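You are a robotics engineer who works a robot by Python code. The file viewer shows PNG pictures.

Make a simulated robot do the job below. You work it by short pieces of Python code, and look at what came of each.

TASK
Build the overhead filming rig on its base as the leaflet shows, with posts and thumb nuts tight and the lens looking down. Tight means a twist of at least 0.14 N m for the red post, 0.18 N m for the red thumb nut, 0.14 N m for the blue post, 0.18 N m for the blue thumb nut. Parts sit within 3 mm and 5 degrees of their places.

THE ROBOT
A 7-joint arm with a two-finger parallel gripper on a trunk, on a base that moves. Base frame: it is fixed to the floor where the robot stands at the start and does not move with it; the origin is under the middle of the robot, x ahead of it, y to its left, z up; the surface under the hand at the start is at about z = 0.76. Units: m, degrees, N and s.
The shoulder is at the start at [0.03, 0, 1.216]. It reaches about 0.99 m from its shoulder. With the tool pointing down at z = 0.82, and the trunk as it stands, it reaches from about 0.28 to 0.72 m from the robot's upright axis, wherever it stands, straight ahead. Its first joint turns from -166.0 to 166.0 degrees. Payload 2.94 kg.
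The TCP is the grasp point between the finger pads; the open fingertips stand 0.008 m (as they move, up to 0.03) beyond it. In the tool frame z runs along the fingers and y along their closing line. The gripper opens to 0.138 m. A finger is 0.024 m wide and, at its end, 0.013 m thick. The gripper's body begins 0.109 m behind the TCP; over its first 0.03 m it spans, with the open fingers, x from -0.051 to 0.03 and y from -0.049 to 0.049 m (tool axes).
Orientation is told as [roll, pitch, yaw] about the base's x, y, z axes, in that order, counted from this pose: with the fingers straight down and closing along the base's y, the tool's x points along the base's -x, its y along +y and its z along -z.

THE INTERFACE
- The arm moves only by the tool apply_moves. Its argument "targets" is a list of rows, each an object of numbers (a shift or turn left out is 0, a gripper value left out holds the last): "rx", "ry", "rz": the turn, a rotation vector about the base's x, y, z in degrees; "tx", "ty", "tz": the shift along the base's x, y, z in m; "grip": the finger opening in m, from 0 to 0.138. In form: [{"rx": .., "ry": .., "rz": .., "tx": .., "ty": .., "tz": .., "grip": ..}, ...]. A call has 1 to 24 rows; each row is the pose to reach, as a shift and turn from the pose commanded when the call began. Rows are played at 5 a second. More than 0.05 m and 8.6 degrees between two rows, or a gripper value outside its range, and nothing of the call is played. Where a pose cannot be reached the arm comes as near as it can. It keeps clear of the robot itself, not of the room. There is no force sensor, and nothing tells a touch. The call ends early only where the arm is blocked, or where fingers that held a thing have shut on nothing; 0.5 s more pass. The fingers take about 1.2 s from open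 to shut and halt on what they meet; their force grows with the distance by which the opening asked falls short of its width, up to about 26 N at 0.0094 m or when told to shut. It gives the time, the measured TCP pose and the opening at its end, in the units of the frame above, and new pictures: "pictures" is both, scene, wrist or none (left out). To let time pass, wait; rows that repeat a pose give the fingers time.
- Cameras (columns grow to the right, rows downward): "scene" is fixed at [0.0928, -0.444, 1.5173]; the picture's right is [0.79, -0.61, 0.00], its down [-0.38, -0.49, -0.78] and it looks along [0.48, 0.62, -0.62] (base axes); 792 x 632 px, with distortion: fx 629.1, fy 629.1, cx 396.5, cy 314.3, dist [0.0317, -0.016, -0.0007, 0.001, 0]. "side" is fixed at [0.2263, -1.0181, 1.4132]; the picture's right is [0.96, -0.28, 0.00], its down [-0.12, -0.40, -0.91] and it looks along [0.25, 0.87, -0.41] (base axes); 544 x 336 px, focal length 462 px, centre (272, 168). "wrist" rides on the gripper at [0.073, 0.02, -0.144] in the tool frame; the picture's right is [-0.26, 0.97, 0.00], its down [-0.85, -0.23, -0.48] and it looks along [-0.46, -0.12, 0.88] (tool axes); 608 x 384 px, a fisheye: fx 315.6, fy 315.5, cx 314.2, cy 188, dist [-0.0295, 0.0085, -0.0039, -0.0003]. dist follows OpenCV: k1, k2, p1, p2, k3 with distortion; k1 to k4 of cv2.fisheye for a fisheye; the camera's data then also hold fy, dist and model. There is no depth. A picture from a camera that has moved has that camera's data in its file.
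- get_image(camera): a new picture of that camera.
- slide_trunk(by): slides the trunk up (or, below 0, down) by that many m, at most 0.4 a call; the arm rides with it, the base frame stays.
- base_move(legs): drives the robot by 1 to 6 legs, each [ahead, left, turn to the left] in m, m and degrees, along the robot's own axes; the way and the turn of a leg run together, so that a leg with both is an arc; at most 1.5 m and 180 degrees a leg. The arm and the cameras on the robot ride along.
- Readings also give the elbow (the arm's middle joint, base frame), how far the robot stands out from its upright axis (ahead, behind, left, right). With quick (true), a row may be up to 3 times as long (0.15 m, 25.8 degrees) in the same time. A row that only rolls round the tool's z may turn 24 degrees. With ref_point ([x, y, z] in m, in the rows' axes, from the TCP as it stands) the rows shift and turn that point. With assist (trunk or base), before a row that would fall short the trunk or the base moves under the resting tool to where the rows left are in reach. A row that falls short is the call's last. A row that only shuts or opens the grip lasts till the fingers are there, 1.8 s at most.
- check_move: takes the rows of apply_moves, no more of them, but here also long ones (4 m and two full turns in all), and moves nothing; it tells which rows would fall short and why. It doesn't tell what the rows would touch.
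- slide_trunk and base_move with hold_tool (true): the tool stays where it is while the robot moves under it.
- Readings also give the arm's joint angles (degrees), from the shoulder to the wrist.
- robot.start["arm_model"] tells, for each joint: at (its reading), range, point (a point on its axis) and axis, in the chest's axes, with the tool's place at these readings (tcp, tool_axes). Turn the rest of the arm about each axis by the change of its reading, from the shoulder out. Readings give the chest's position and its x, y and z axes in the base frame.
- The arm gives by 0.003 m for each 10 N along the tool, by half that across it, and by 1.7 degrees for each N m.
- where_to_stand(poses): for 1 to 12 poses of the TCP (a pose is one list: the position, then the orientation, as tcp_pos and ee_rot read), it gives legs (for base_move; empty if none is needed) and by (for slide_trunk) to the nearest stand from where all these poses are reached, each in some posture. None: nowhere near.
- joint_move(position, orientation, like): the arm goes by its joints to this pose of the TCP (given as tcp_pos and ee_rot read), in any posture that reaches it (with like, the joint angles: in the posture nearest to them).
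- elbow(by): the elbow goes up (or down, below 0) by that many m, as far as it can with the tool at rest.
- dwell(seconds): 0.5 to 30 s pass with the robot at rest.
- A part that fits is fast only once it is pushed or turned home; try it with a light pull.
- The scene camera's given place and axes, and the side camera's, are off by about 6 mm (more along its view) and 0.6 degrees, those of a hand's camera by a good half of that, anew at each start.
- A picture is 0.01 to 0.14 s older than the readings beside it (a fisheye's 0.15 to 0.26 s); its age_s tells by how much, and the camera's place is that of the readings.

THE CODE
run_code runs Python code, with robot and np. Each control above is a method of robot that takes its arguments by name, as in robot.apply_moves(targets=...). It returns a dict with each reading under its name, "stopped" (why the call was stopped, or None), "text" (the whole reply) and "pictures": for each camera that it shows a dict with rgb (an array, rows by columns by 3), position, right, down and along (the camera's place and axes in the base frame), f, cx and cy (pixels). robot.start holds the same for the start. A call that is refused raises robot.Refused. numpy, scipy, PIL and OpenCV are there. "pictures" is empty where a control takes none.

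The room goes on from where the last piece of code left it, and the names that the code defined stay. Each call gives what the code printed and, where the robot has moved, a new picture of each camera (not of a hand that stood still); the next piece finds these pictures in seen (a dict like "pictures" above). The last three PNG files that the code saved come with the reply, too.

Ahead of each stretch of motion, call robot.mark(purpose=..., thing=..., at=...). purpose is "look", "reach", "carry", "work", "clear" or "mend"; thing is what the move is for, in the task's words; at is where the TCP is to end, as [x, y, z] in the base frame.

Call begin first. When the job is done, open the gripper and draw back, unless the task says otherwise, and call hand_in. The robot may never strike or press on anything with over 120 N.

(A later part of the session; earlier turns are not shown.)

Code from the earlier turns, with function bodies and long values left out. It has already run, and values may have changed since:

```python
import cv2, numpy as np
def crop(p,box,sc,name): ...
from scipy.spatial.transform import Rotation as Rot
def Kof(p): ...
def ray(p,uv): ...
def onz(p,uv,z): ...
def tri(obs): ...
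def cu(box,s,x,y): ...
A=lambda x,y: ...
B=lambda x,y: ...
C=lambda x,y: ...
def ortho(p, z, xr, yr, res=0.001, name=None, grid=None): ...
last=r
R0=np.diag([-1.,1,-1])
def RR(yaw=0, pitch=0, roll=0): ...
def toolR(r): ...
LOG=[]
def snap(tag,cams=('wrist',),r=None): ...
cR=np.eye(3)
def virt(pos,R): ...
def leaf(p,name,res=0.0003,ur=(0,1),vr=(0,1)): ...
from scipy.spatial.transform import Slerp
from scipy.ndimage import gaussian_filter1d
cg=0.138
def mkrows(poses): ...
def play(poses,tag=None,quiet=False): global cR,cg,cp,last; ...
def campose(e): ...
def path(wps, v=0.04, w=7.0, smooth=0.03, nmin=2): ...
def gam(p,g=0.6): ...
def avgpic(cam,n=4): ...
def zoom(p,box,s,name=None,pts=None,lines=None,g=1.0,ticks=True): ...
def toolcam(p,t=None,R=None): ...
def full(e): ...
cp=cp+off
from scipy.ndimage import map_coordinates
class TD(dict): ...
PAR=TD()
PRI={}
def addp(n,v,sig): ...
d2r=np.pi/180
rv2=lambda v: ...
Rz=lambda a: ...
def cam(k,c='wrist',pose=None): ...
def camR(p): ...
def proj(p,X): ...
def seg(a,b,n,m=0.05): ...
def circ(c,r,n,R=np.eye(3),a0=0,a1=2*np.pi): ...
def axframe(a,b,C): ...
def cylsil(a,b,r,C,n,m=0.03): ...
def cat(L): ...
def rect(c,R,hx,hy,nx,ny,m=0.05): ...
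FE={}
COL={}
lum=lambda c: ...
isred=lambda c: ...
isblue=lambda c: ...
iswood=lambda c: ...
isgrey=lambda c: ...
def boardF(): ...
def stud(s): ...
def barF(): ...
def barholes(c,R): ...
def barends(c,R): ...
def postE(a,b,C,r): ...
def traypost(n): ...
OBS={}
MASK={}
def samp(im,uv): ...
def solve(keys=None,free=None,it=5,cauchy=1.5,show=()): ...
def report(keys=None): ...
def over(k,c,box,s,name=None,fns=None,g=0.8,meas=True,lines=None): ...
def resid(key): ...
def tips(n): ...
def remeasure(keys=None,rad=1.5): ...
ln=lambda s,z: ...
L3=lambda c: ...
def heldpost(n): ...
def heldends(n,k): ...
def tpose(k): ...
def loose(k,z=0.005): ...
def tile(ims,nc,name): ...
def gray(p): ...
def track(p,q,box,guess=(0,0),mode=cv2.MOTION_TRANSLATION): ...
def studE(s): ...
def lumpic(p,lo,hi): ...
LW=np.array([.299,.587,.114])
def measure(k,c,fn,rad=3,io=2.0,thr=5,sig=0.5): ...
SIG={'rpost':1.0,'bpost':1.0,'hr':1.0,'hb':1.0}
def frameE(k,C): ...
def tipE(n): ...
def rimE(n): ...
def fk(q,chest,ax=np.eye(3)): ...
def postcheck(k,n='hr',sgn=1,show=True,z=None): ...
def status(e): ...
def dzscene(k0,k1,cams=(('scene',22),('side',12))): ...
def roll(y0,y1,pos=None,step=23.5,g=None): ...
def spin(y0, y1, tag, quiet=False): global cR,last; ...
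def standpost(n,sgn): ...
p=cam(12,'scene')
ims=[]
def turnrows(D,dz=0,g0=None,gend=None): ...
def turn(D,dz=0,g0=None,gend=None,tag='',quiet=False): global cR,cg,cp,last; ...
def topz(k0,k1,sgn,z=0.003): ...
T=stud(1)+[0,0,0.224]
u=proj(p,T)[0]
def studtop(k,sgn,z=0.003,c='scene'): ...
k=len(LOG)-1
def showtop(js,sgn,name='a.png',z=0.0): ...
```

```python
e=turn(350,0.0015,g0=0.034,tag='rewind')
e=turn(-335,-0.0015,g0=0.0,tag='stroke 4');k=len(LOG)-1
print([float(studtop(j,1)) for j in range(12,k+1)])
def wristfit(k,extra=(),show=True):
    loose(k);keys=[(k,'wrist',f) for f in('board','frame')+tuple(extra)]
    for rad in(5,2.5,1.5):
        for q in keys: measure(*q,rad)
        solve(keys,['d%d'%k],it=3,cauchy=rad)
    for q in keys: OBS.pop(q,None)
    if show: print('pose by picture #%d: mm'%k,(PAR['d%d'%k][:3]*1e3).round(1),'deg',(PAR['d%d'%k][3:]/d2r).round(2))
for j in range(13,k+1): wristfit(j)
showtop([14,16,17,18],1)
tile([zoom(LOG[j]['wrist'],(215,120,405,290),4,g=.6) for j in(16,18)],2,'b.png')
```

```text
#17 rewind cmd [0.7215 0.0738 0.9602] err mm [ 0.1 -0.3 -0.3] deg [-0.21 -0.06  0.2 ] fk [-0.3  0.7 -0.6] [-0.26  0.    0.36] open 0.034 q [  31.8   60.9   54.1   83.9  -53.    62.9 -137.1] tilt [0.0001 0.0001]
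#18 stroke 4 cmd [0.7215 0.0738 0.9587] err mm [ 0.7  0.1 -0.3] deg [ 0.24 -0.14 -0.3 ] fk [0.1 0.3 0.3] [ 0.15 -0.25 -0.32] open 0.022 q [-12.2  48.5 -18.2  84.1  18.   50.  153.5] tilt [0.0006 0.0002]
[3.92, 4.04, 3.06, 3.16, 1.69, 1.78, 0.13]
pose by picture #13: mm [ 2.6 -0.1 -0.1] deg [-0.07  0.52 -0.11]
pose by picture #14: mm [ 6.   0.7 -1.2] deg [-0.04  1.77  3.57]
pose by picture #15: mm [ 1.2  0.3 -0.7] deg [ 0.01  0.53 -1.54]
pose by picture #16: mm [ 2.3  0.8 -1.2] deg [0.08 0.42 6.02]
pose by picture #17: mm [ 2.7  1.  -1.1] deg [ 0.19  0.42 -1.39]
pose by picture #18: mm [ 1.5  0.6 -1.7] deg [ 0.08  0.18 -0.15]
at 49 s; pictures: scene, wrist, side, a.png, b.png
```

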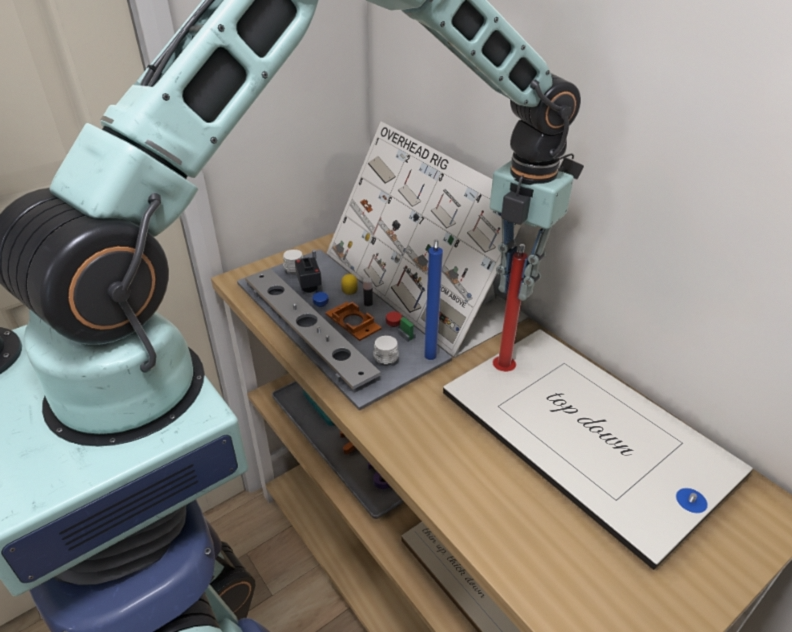

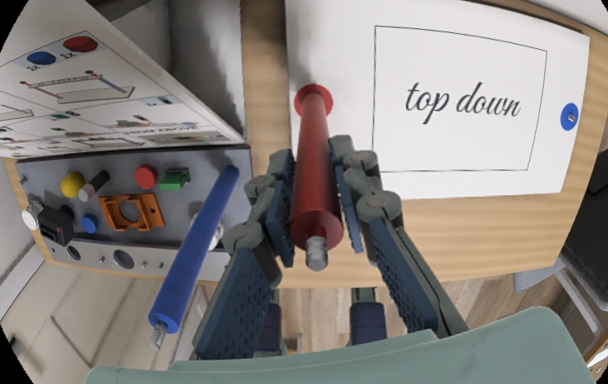

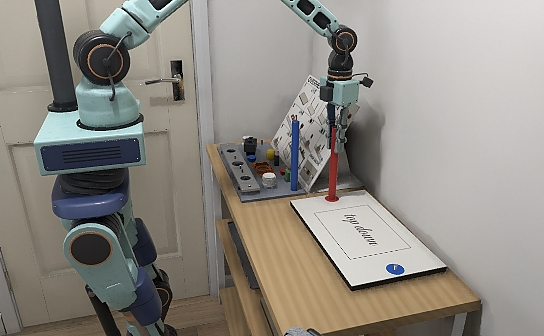

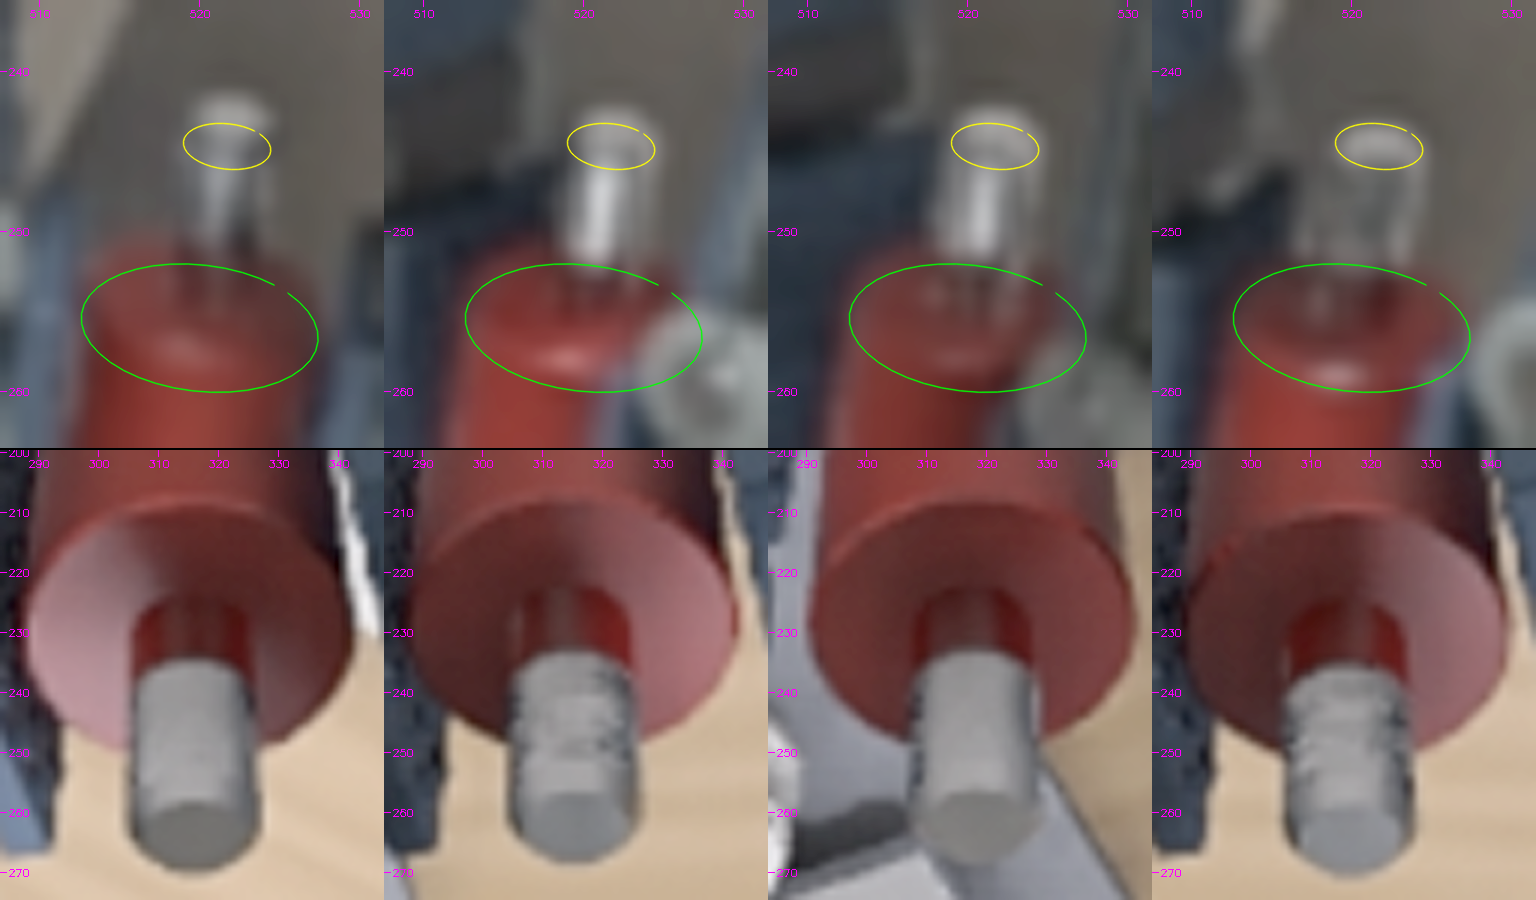

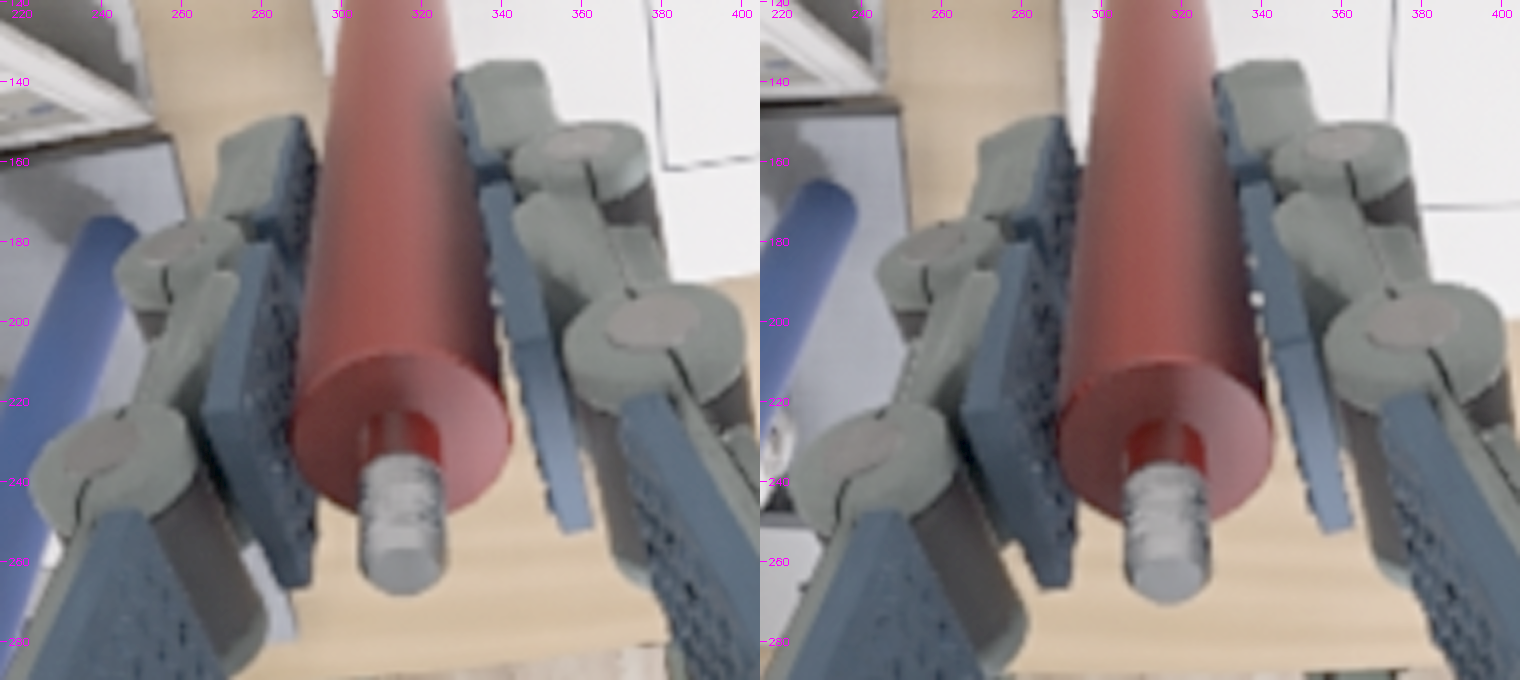

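```python
def turnrows(D,dz=0,g0=None,gend=None,step=23.5):
    rows=[] if g0 is None else [dict(grip=g0)]
    sg=np.sign(D);tail=[8,2] if abs(D)>30 else [1];a0=min(8,abs(D)-sum(tail));rem=abs(D)-a0-sum(tail);n=int(np.ceil(rem/step))
    for a in np.cumsum([a0]+[rem/max(n,1)]*n+tail): rows.append(dict(rz=float(sg*a),tz=dz))
    if gend is not None: rows.append(dict(rows[-1],grip=gend))
    return rows
e=turn(320,0.001,g0=0.034,tag='rewind')
e=turn(-215,-0.0008,g0=0.0,tag='stroke 5');k=len(LOG)-1
print([float(studtop(j,1)) for j in range(17,k+1)])
for j in range(k-1,k+1): wristfit(j)
showtop([18,19,20],1)
```

```text
#19 rewind cmd [0.7215 0.0738 0.9597] err mm [-0.1 -0.9 -0.5] deg [-0.13 -0.05  0.3 ] fk [ 0.1 -0.5  0.5] [-0.13 -0.08  0.25] open 0.0339 q [  31.    59.6   52.    83.9  -50.7   61.7 -123.3] tilt [-0.0001  0.    ]
#20 stroke 5 cmd [0.7215 0.0738 0.9589] err mm [-0.2  0.5  0.1] deg [ 0.24 -0.21  0.3 ] fk [-0.5  0.   0.1] [ 0.31 -0.14  0.41] open 0.0217 q [ 4.7 47.3  7.4 84.1 -6.8 48.9 64.4] tilt [0.0001 0.0002]
[1.78, 0.13, 0.03, 3.26]
pose by picture #19: mm [ 1.9 -0.2 -1. ] deg [-0.06  0.49 -0.14]
pose by picture #20: mm [ 1.1 -0.2 -0.6] deg [ 0.25 -0.05  2.66]
at 56 s; pictures: scene, wrist, side, a.png
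```

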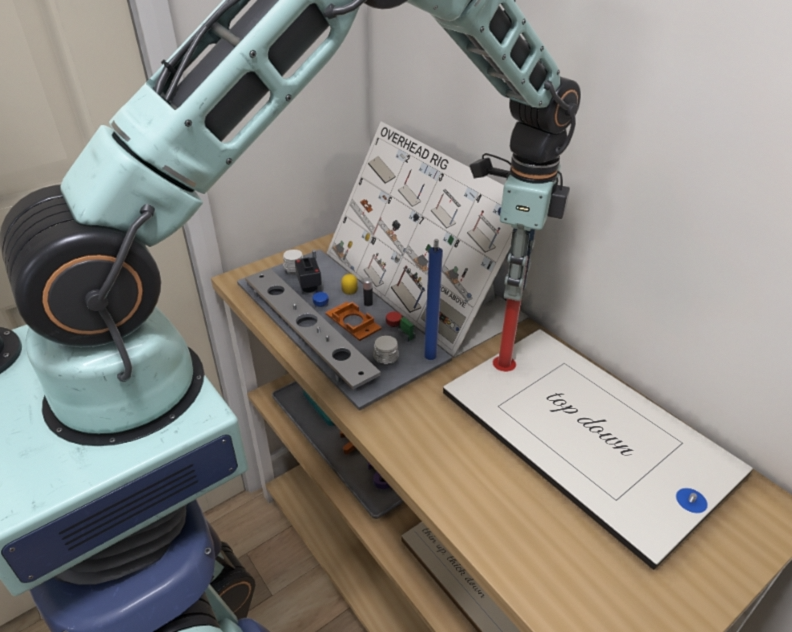

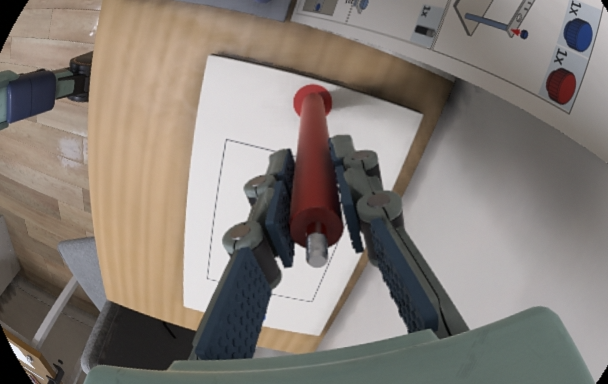

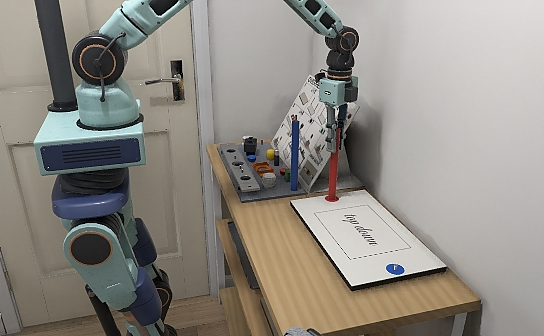

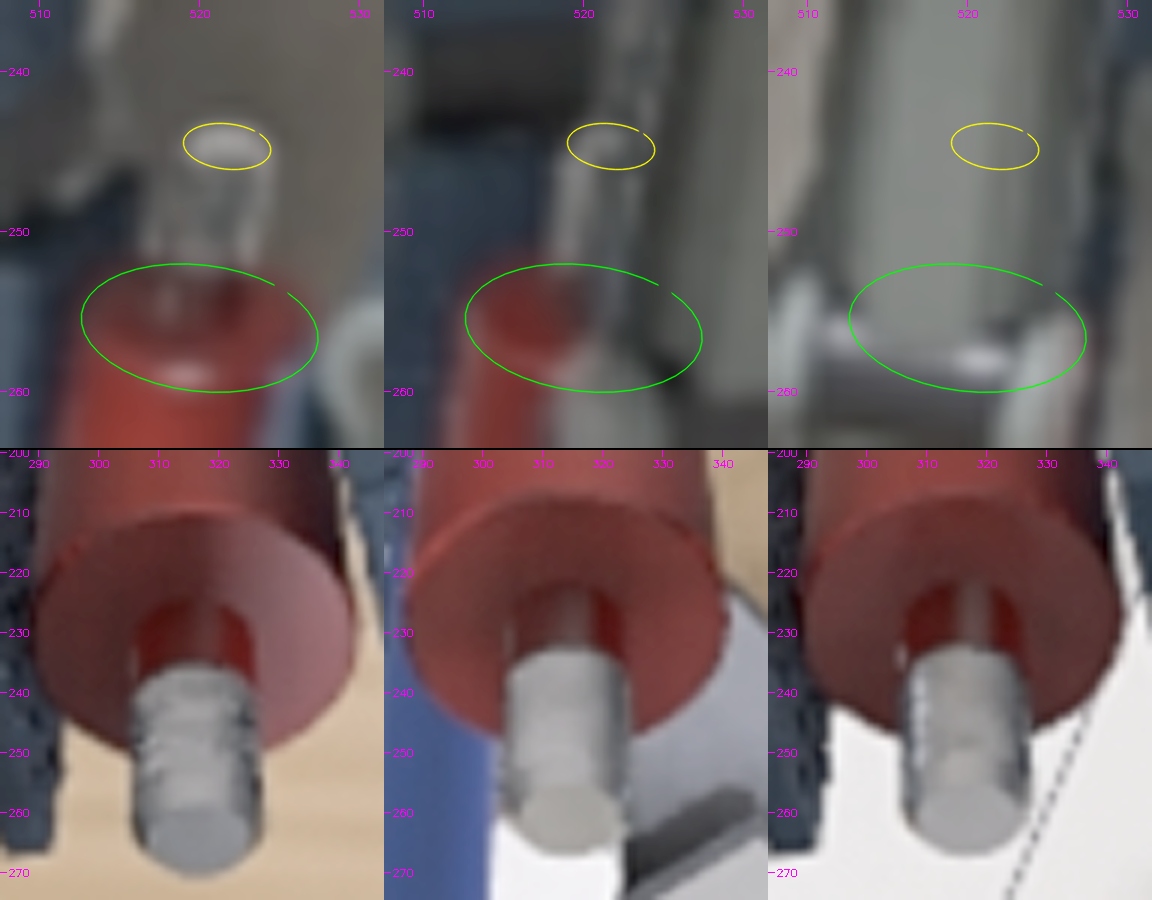

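```python
def boardmoved(k):
    print([ (lambda r:(r[1]-r[0]).round(2).tolist())(track(LOG[3]['scene'],LOG[k]['scene'],box)) for box in((670,480,715,520),(540,385,640,460),(435,375,470,405),(640,545,675,575))])
boardmoved(20);boardmoved(18)
print(last['text'])
```

```text
[[-0.0, 0.02], [0.0, 0.02], [0.07, 0.19], [0.09, 0.11]]
[[-0.0, 0.02], [0.0, 0.03], [-0.02, 0.07], [0.08, 0.1]]
time: 56.0
tcp_pos: [0.7213, 0.0743, 0.959]
ee_rot: [0.3, 0.1, -59.7]
opening: 0.0217
joint angles: [4.7, 47.3, 7.4, 84.1, -6.8, 48.9, 64.4]
elbow: [0.435, 0.0505, 1.4362]
joints allow a turn about the tool's z of: [150.0, -270.0]
trunk travel left (down, up): [-0.436, 0.017]
robot x, y, heading: [0.1208, 0.0695, 0.1]
stands out: [0.66, 0.283, 0.283, 0.283]
chest position: [0.1179, 0.0704, 1.2155]
chest axes: [[1.0, 0.0001, -0.0001], [-0.0001, 1.0, -0.0002], [0.0001, 0.0002, 1.0]]
at 56 s; pictures: none, as the robot has not moved
```

```python
e=turn(-60,0,tag='firm');k=len(LOG)-1
print([float(studtop(j,1)) for j in (18,k)]);boardmoved(k);wristfit(k)
showtop([12,18,k],1)
```

```text
#21 firm cmd [0.7215 0.0738 0.9589] err mm [0.1 0.  0.9] deg [ 0.22 -0.01  0.4 ] fk [ 0.2 -0.2 -0.1] [ 0.15 -0.04  0.44] open 0.022 q [ -5.3  47.5  -7.7  83.8   7.7  49.2 114.6] tilt [-0.0002  0.0001]
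[0.13, -0.09]
[[0.0, 0.03], [0.0, 0.03], [-0.02, 0.06], [0.08, 0.1]]
pose by picture #21: mm [ 0.9 -0.4 -1.2] deg [0.11 0.25 2.81]
at 57 s; pictures: scene, wrist, side, a.png
```

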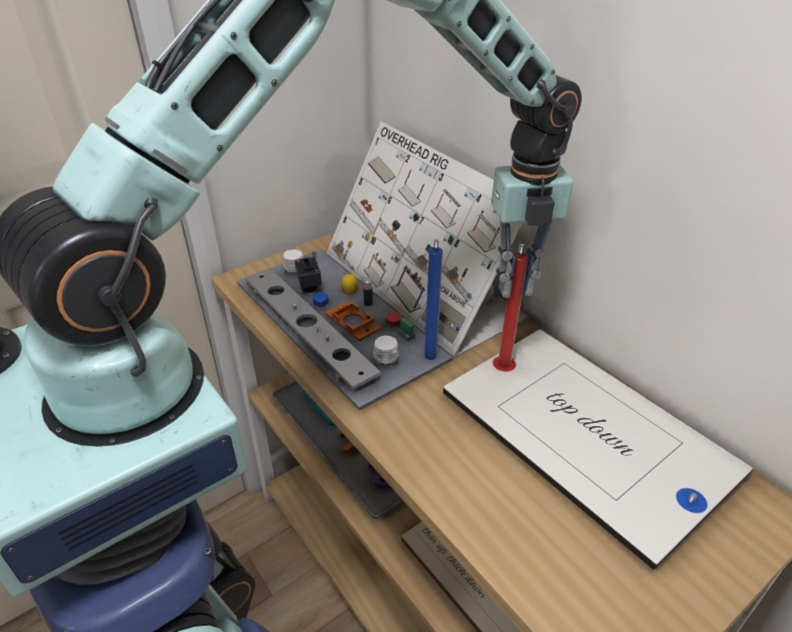

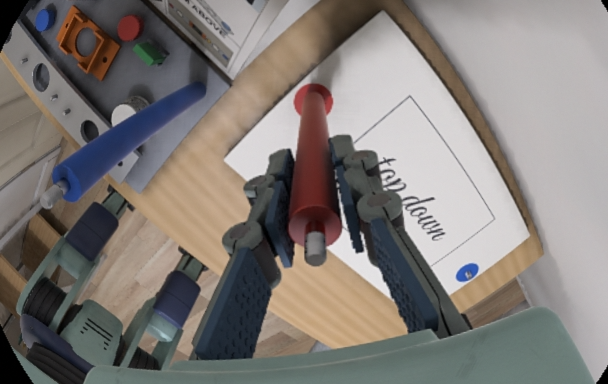

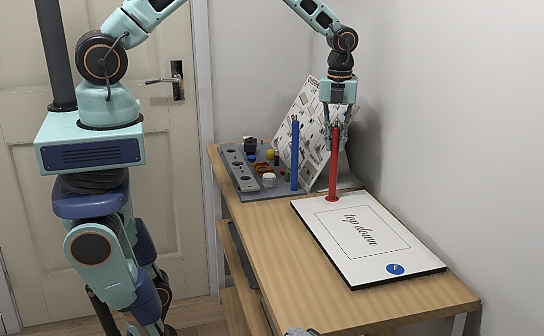

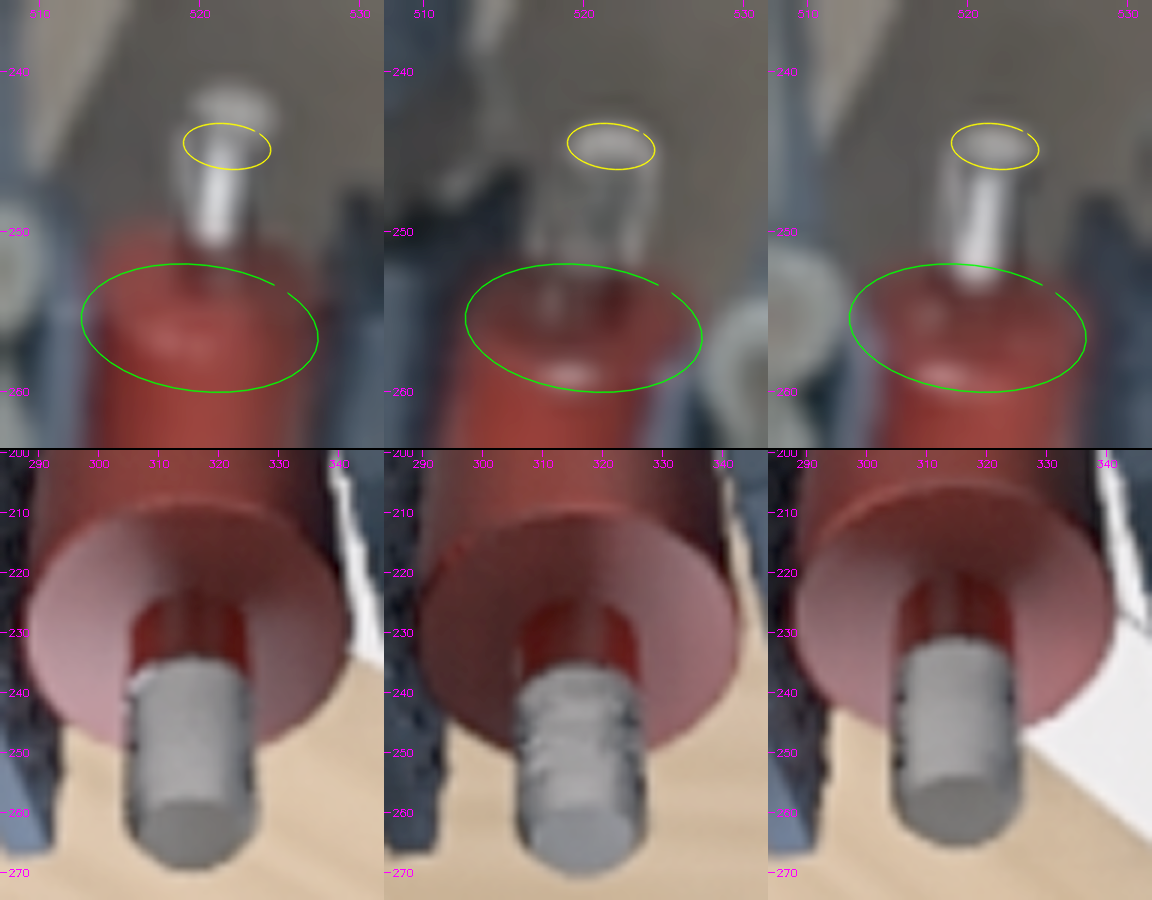

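```python
def path(wps,v=0.04,w=7.0,smooth=0.03,tail=(0.55,0.2,0.03),head=(0.35,0.75)):
    Ps=[cp]+[np.array(x[0],float) for x in wps];Rs=[cR]+[x[1] for x in wps];Gs=[cg]
    for x in wps: Gs.append(Gs[-1] if len(x)<3 or x[2] is None else x[2])
    vs=[x[3] if len(x)>3 else v for x in wps]
    L=[max(np.linalg.norm(Ps[i+1]-Ps[i])/vs[i],np.degrees(Rot.from_matrix(Rs[i+1]@Rs[i].T).magnitude())/w,1e-3) for i in range(len(wps))]
    T=np.r_[0,np.cumsum(L)];N=2000;t=np.linspace(0,T[-1],N)
    X=np.stack([np.interp(t,T,[p[k] for p in Ps]) for k in range(3)],1)
    if len(wps)>1 and smooth:
        sg=min(smooth/v/T[-1]*N,N/5); ext=np.vstack([2*X[0]-X[:0:-1],X,2*X[-1]-X[-2::-1]]);X=gaussian_filter1d(ext,sg,axis=0)[N-1:2*N-1]
    n=max(int(np.ceil(T[-1]-sum(head)-sum(tail))),0);sp=np.r_[head,np.ones(n),tail];n=len(sp)
    s=np.cumsum(sp)/sp.sum()*T[-1];s[-1]=T[-1]
    sl=Slerp(T,Rot.from_matrix(Rs));out=[];gl=cg
    for k,si in enumerate(s):
        g=np.interp(si,T,Gs)
        if abs(g-Gs[-1])<0.004: g=Gs[-1]
        if abs(g-gl)>=0.004 or (k==n-1 and abs(g-gl)>1e-6): gl=g
        else: g=None
        out.append((np.array([np.interp(si,t,X[:,j]) for j in range(3)]),sl(si).as_matrix(),g))
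    out[-1]=(Ps[-1],Rs[-1],out[-1][2])
    return out
def grip(g,tag=''): return full(play([(cp.copy(),cR,g)],tag))
robot.mark(purpose="clear",thing="red post",at=[0.7215,0.0738,1.06])
e=grip(0.042,'red post released');wristfit(len(LOG)-1)
g=np.r_[PAR['bpost'],0.95]
robot.mark(purpose="reach",thing="blue post",at=g.round(3).tolist())
ps=path([(np.r_[cp[:2],1.075],RR(-95)),(np.r_[g[:2],1.075],RR(-65)),(g,RR(-30),None,0.03)],w=8,smooth=0.015)
print(len(ps));e=full(play(ps,'at blue post'));k=len(LOG)-1
for j,sg in((1,[.001,.001,.0005,.1,.1,.1]),(2,[.002,.001,.003,.4,.4,.4]),(3,[.001,.003,.001,.2,.5,.5]),(4,[.001,.001,.002,.2,.2,.2]),(6,[.001,.001,.004,.3,.3,.3]),(12,[.001,.001,.002,.3,.3,1])):
    PRI['d%d'%j]=(np.zeros(6),np.array(sg)*[1,1,1,d2r,d2r,d2r])
def tpose(k):
    n='d%d'%k
    if n not in PAR: addp(n,np.zeros(6),[.0006]*3+[.2*d2r]*3)
    d=PAR[n];c,R=LOG[k]['cmd']
    return c+d[:3],rv2(d[3:])@R@R0
del PAR['d22']
MASK[(22,'wrist','rdisc')]=lambda u,i:(np.abs(u[:,0]-312)>14)|(u[:,1]<90)
def trayrim(n):
    def f(k,C):
        r,z,L=PAR['postsz'];a=np.r_[PAR[n],z];b=a+[0,0,L];F,d=axframe(a,b,C);return cat([circ(b,r,10,F,1.7,2.5),circ(b,r,10,F,-2.5,-1.7)])
    return f
FE['bprim']=trayrim('bpost');COL['bprim']=lambda i,o:(i[...,2]>1.3*i[...,0])&(o[...,2]<1.3*o[...,0])
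for rad in(4,2,1.5):
    for fn in('bar','barends','bpost','board','frame','rdisc','bdisc'): measure(22,'wrist',fn,rad)
    for fn in('bar','barends','barholes','bpost','bprim','board','frame'): measure(k,'wrist',fn,rad)
    solve(it=3,cauchy=rad,show=['wm','wi','board','boardsz','postsz','bar','bpost','d22','d23'] if rad<2 else ())
report([q for q in OBS if q[0]>=22])
P,Rt=tpose(k);print('post in tool',Rt.T@(np.r_[PAR['bpost'],0.95]-P))
over(k,'wrist',(0,0,608,330),2.6,'b.png');
```

```text
#22 red post released cmd [0.7215 0.0738 0.9589] err mm [ 0.6 -0.2  0.3] deg [ 0.31 -0.06 -0.2 ] fk [ 0.2 -0.6 -1.1] [ 0.21 -0.05 -0.26] open 0.0418 q [ -5.3  47.6  -7.8  83.8   7.9  49.1 115.1] tilt [0. 0.]
pose by picture #22: mm [ 0.6 -0.3 -2.7] deg [ 0.14  0.21 -0.23]
15
#23 at blue post cmd [0.6384 0.1724 0.95  ] err mm [-0.8 -0.5 -0.7] deg [-0.27 -0.07  0.3 ] fk [-0.5 -0.1  0.5] [-0.23 -0.15  0.07] open 0.0418 q [ -2.7  39.8  12.  101.9 -12.5  39.5  51.6] tilt [0. 0.]
wm [-1.19 -1.91  3.6  -7.65 -2.7  -2.24] +- [0.43 0.27 1.08 1.55 1.47 1.5 ]
wi [   0.31 -114.89  -42.18] +- [  0.68 392.01 275.04]
board [ 726.1  -101.03  776.77   23.97] +- [0.47 0.45 1.13 1.34]
boardsz [120.17 200.24 175.21  20.23] +- [0.18 0.26 0.23 0.13]
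postsz [ 10.81 769.26 220.28] +- [0.08 1.21 0.54]
bar [505.03 367.56 788.88  -2.16] +- [0.47 0.48 1.14 1.36]
bpost [638.62 172.15] +- [0.34 0.34]
d22 [-0.2  -0.34 -1.14  3.34 -0.53 -3.65] +- [0.44 0.36 0.34 1.29 1.53 1.09]
d23 [-0.48  0.17  0.16 -3.16 -4.06 -1.  ] +- [0.36 0.33 0.37 1.19 1.33 1.12]
22wr bar n35 0.05; 22wr barends n9 0.11; 22wr bpost n53 0.20; 22wr board n103 0.08; 22wr frame n84 0.07; 22wr rdisc n28 0.08; 22wr bdisc n37 0.08; 23wr bar n10 0.15; 23wr barends n5 0.29; 23wr bpost n14 0.29; 23wr bprim n20 0.05; 23wr board n93 0.08; 23wr frame n71 0.08
post in tool [-0.0008 -0.      0.0002]
at 61 s; pictures: scene, wrist, side, b.png
```

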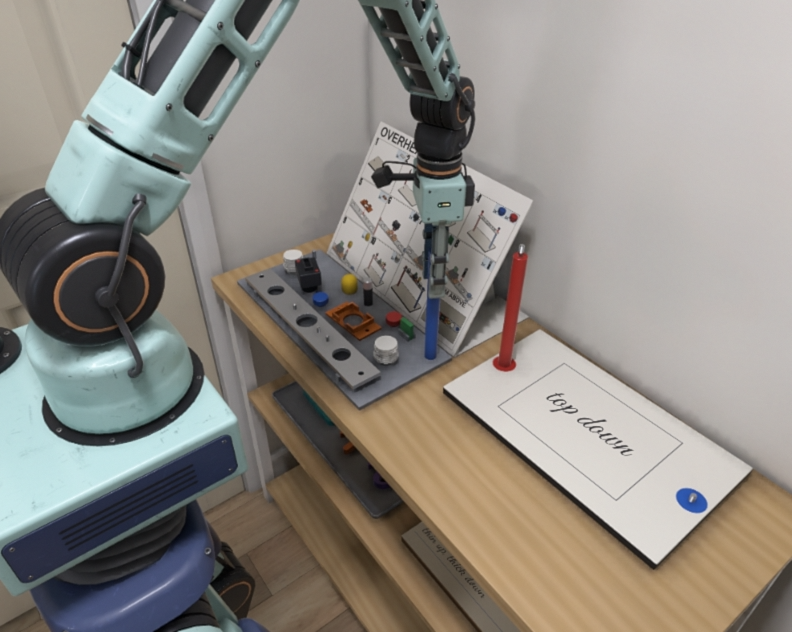

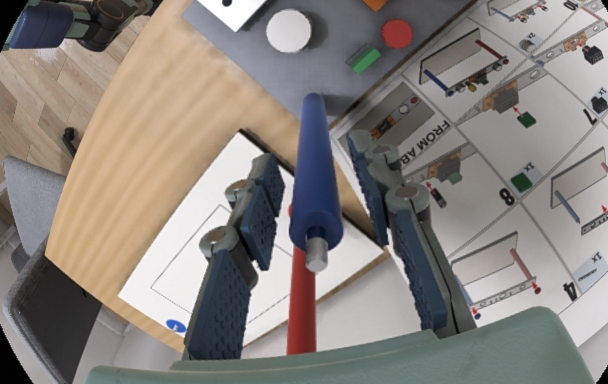

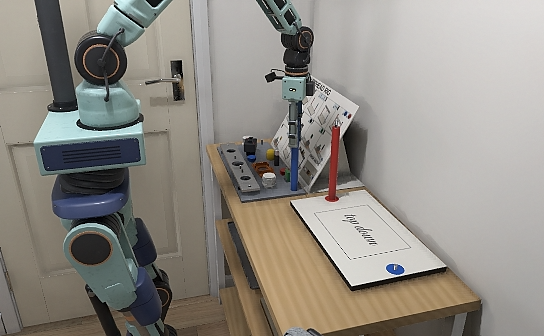

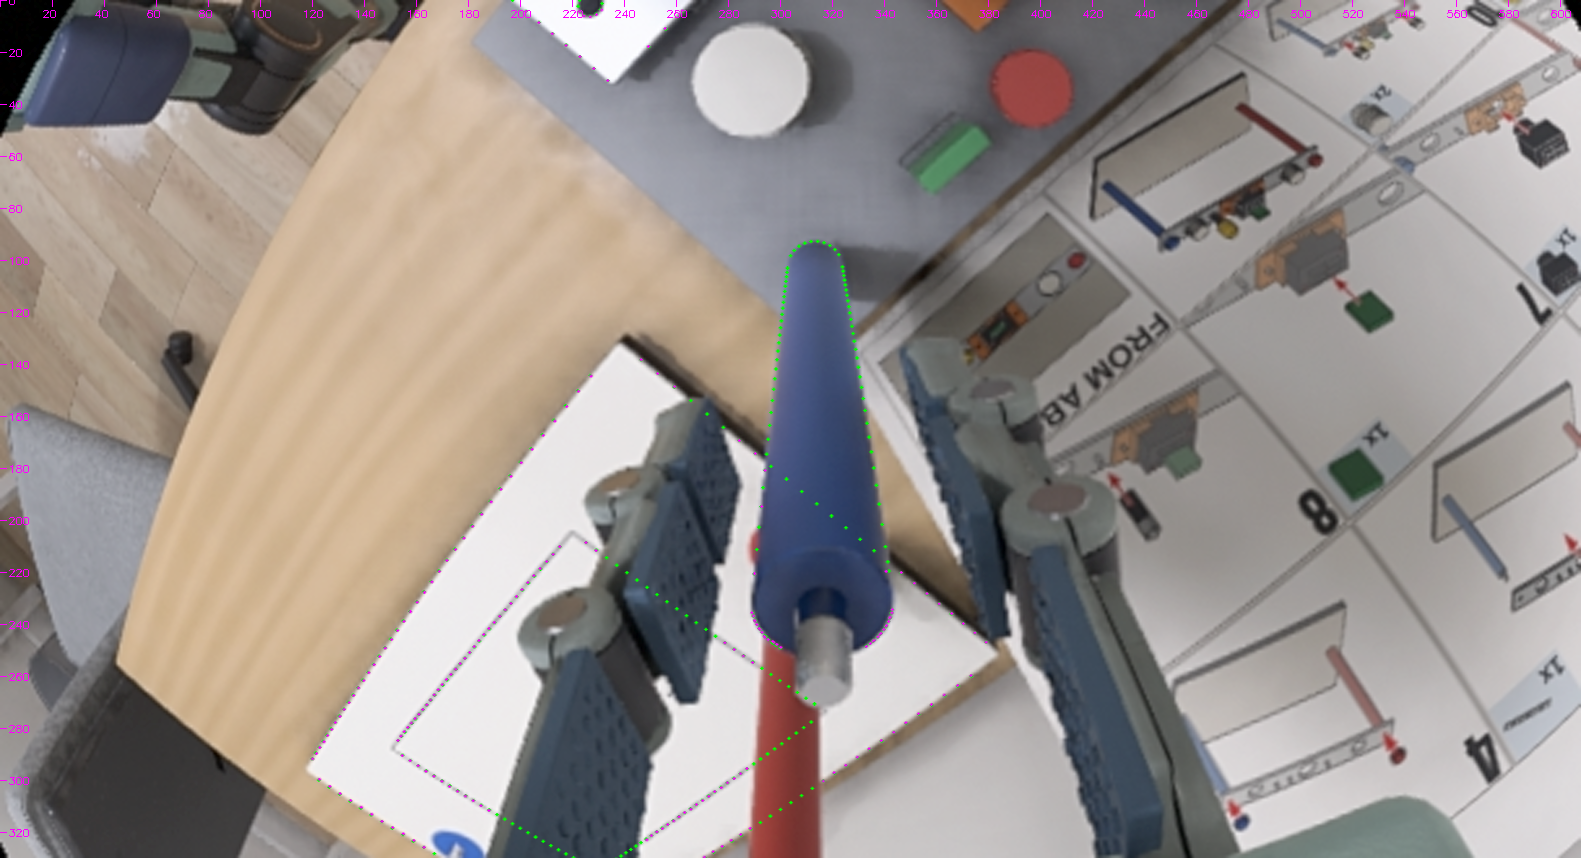

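```python
def readerr(k):
    e=LOG[k];c,cr=e['cmd'];R=Rot.from_euler('xyz',e['rot'],degrees=True).as_matrix();P,Rf=fk(e['q'],np.array([0.1176,0.0704,e['chest'][2]]),e['chestax'])
    return np.r_[0.3*(e['tcp']-c)+0.35*(P-c),0.5*Rot.from_matrix(R@cr.T).as_rotvec()+0.5*Rot.from_matrix(Rf@R0@cr.T).as_rotvec()]
def tpose(k):
    n='d%d'%k
    if n not in PAR: addp(n,readerr(k),[.0005]*3+[.09*d2r]*3)
    d=PAR[n];c,R=LOG[k]['cmd']
    return c+d[:3],rv2(d[3:])@R@R0
for j in(22,23): del PAR['d%d'%j]
solve(show=['wm','board','postsz'])
e=grip(0.0,'blue post gripped');assert 0.018<e['opening']<0.024
s=stud(-1);zb=0.95+s[2]-PAR['postsz'][1]
tgt=np.r_[s[:2],zb+0.018]
robot.mark(purpose="carry",thing="blue post",at=tgt.round(3).tolist())
ps=path([(cp+[0,0,0.03],RR(-30),None,0.03),(cp+[0,0,0.07],RR(-22)),((0.615,0.05,1.02),RR(20)),((0.65,-0.15,1.02),RR(85)),(np.r_[s[:2],1.015],RR(130)),(tgt,RR(138),None,0.025)],v=0.045,w=8.3,smooth=0.02)
print(len(ps),robot.check_move(targets=mkrows(ps[::2]))['text'])
def play(poses,tag=None,quiet=False,quick=False):
    global cp,cR,cg,last
    for i in range(0,len(poses),24):
        ch=poses[i:i+24]
        r=robot.apply_moves(targets=mkrows(ch),**(dict(quick=True) if quick else {})); last=r
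        cp=np.array(ch[-1][0],float);cR=ch[-1][1]
        for _,_,g in ch:
            if g is not None: cg=g
        if r['stopped']:
            print('STOPPED',r['text']); snap('stopped'); raise RuntimeError('stopped')
    e=snap(tag or '')
    if not quiet: status(e)
    return e
if len(ps)>24:
    ps=path([(cp+[0,0,0.03],RR(-26),None,0.03),(cp+[0,0,0.07],RR(-18)),((0.615,0.05,1.02),RR(20)),((0.65,-0.15,1.02),RR(85)),(np.r_[s[:2],1.015],RR(122)),(tgt,RR(136),None,0.025)],v=0.045,w=8.5,smooth=0.02)
print(len(ps))
e=full(play(ps,'blue post over stud'));k=len(LOG)-1
addp('hb',[0,0,0.95-PAR['postsz'][1],0,0],0.004);FE['hb']=heldpost('hb');COL['hb']=COL['bpost']
isblue2=lambda c:(c[...,2]>1.45*c[...,0])&(c[...,2]>1.25*c[...,1])
FE['hbtip']=tipE('hb');COL['hbtip']=lambda i,o:isblue2(o)&(np.abs(i@LW-o@LW)>7);SIG['hbtip']=0.3
FE['hbrim']=rimE('hb');COL['hbrim']=lambda i,o:(i[...,2]>1.3*i[...,0])&(o@LW>i@LW+10)
ab=postcheck(k,'hb',-1,z=0.0);print(last['text'])
```

```text
wm [-1.16 -2.    3.68 -8.3  -3.39 -2.01] +- [0.39 0.25 1.07 1.42 1.26 1.44]
board [ 726.26 -101.14  776.66   24.35] +- [0.44 0.43 1.11 1.31]
postsz [ 10.8  769.15 220.29] +- [0.08 1.18 0.53]
#24 blue post gripped cmd [0.6384 0.1724 0.95  ] err mm [-0.5 -0.3 -0.7] deg [-0.27 -0.07  0.2 ] fk [-0.6  0.6  0.1] [-0.25 -0.05  0.16] open 0.022 q [ -2.8  39.9  12.  101.8 -12.5  39.6  51.6] tilt [0. 0.]
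25 every row is in reach
24
#25 blue post over stud cmd [ 0.7305 -0.2763  0.9755] err mm [ 1.  -0.9  0.5] deg [-0.21  0.07 -0.2 ] fk [-0.8 -0.7 -0.9] [-0.13  0.13 -0.17] open 0.022 q [  45.8   69.6   41.4   46.8  -40.3   74.2 -151.5] tilt [ 0.     -0.0001]
d25 [-0.39 -0.93  0.22 -2.9   0.51 -7.4 ] +- [0.4  0.18 0.23 0.91 1.85 0.57]
hb [ -0.53   0.42 180.86  -1.79   0.01] +- [0.11 0.11 0.19 0.2  0.09]
25wr board n94 0.10; 25wr frame n63 0.08; 25wr bdisc n28 0.17; 25sc hb n34 0.23; 25si hb n37 0.20; 25wr hbtip n27 0.36; 25wr hbrim n16 0.07
bottom-stud [-1.2 -1.4 18.2] top-stud [ -1.7   0.4 238.5]
time: 67.5
tcp_pos: [0.7315, -0.2772, 0.976]
ee_rot: [0.2, 0.1, 135.8]
opening: 0.022
joint angles: [45.8, 69.6, 41.4, 46.8, -40.3, 74.2, -151.5]
elbow: [0.4081, -0.1625, 1.3185]
joints allow a turn about the tool's z of: [350.0, -20.0]
trunk travel left (down, up): [-0.436, 0.017]
robot x, y, heading: [0.1208, 0.0695, 0.1]
stands out: [0.67, 0.283, 0.283, 0.434]
chest position: [0.1173, 0.0717, 1.2159]
chest axes: [[1.0, 0.0, 0.0], [0.0, 1.0, 0.0001], [0.0, -0.0001, 1.0]]
at 67 s; pictures: scene, wrist, side, a.png
```

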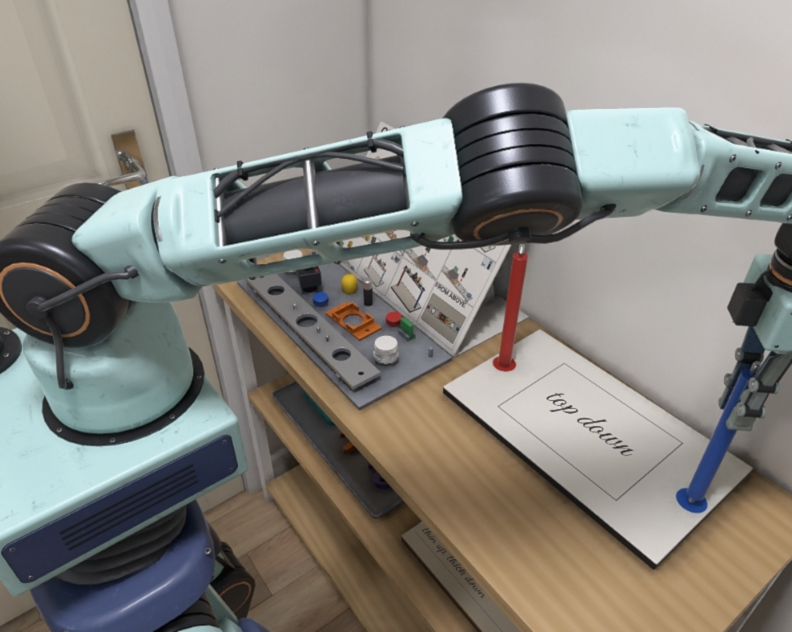

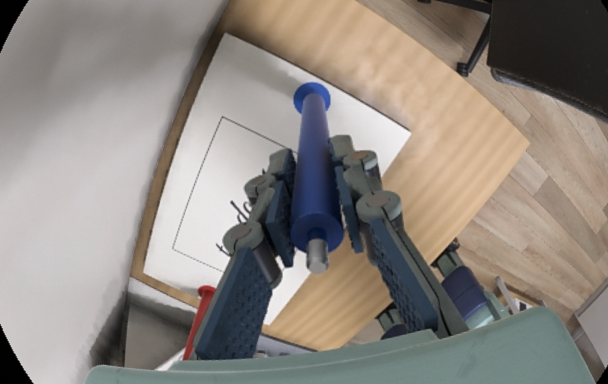

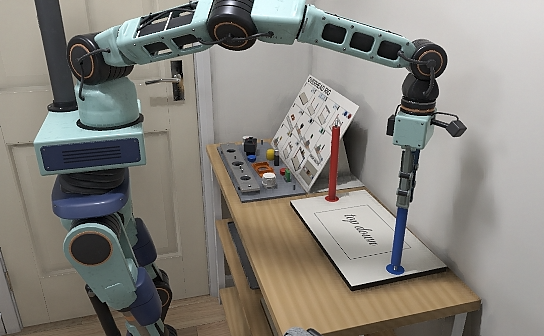

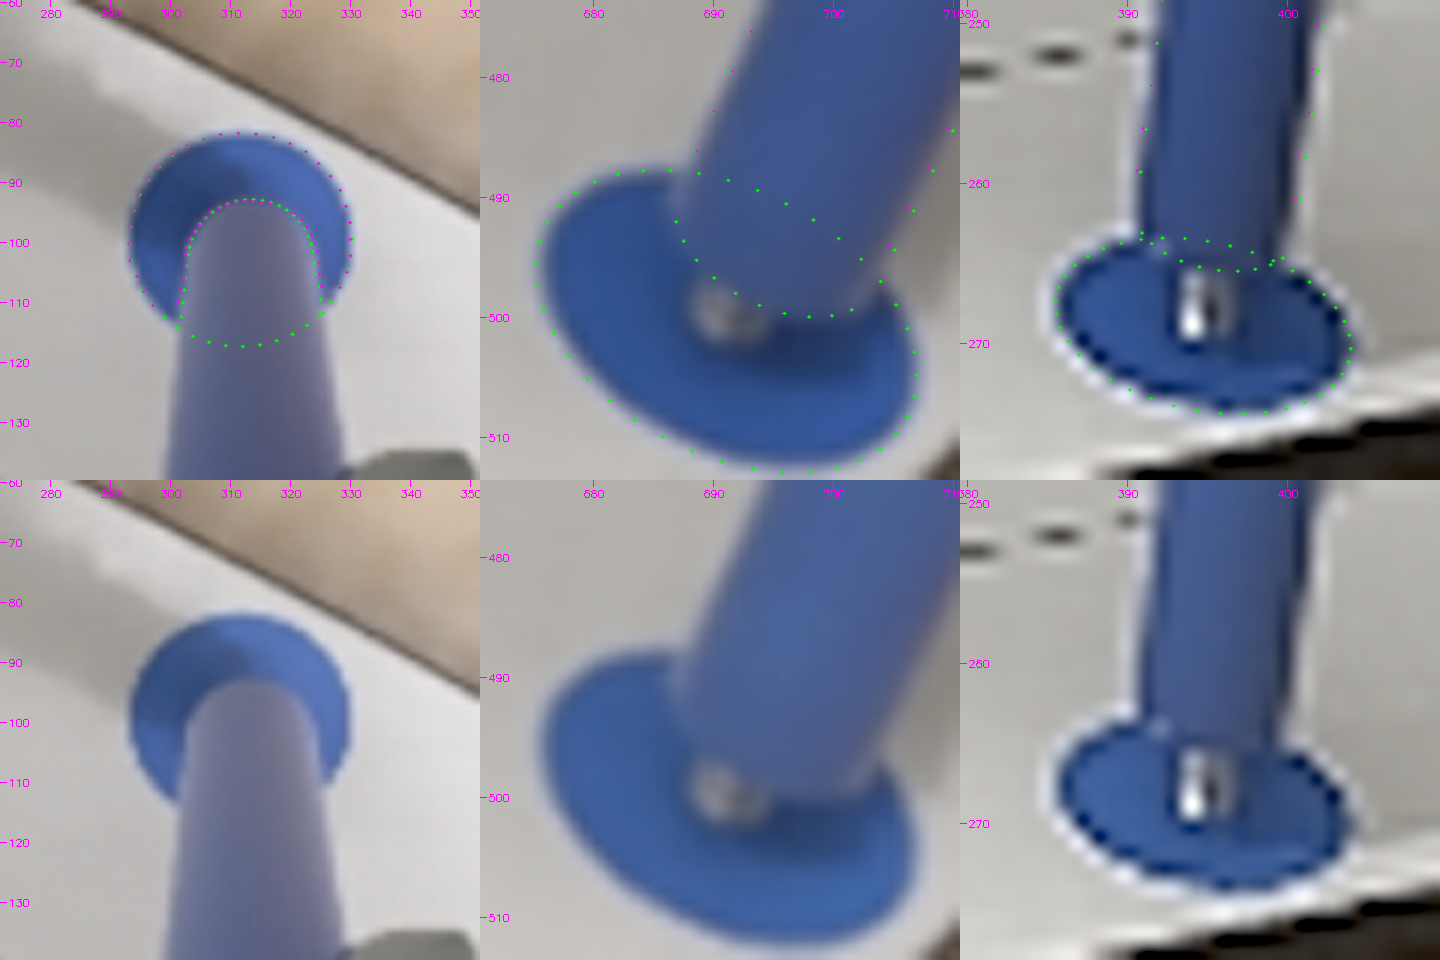

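```python
t=cp+[0.0012,0.0014,0];R_=cR.copy()
robot.mark(purpose="carry",thing="blue post",at=(t-[0,0,0.011]).round(3).tolist())
e=full(play([(t-[0,0,h],R_,None) for h in(0.001,0.003,0.005,0.0075,0.0095,0.010)],'blue on stud'));k=len(LOG)-1
z=dzscene(25,k,(('side',14),))
postcheck(k,'hb',-1,z=z)
```

```text
#26 blue on stud cmd [ 0.7317 -0.2749  0.9655] err mm [ 1.6 -1.4 -0.8] deg [-0.21  0.07 -0.2 ] fk [ 0.6 -0.4 -1. ] [-0.27  0.11 -0.23] open 0.022 q [  45.3   70.5   41.    46.5  -40.5   73.4 -151.2] tilt [ 0.0001 -0.0001]
dz cmd -10.0, held back [0.4]
d26 [ 0.59 -0.05  0.26 -5.66  1.95 -3.02] +- [0.38 0.18 0.23 0.92 1.83 0.55]
hb [ -0.45   0.82 180.79  -1.79  -0.06] +- [0.12 0.1  0.19 0.2  0.09]
26wr board n95 0.08; 26wr frame n62 0.07; 26wr bdisc n27 0.19; 26sc hb n34 0.23; 26si hb n37 0.11; 26wr hbtip n26 0.29; 26wr hbrim n15 0.09
bottom-stud [0.5 0.1 8.3] top-stud [  0.6   2.9 228.6]
at 69 s; pictures: scene, wrist, side, a.png
```

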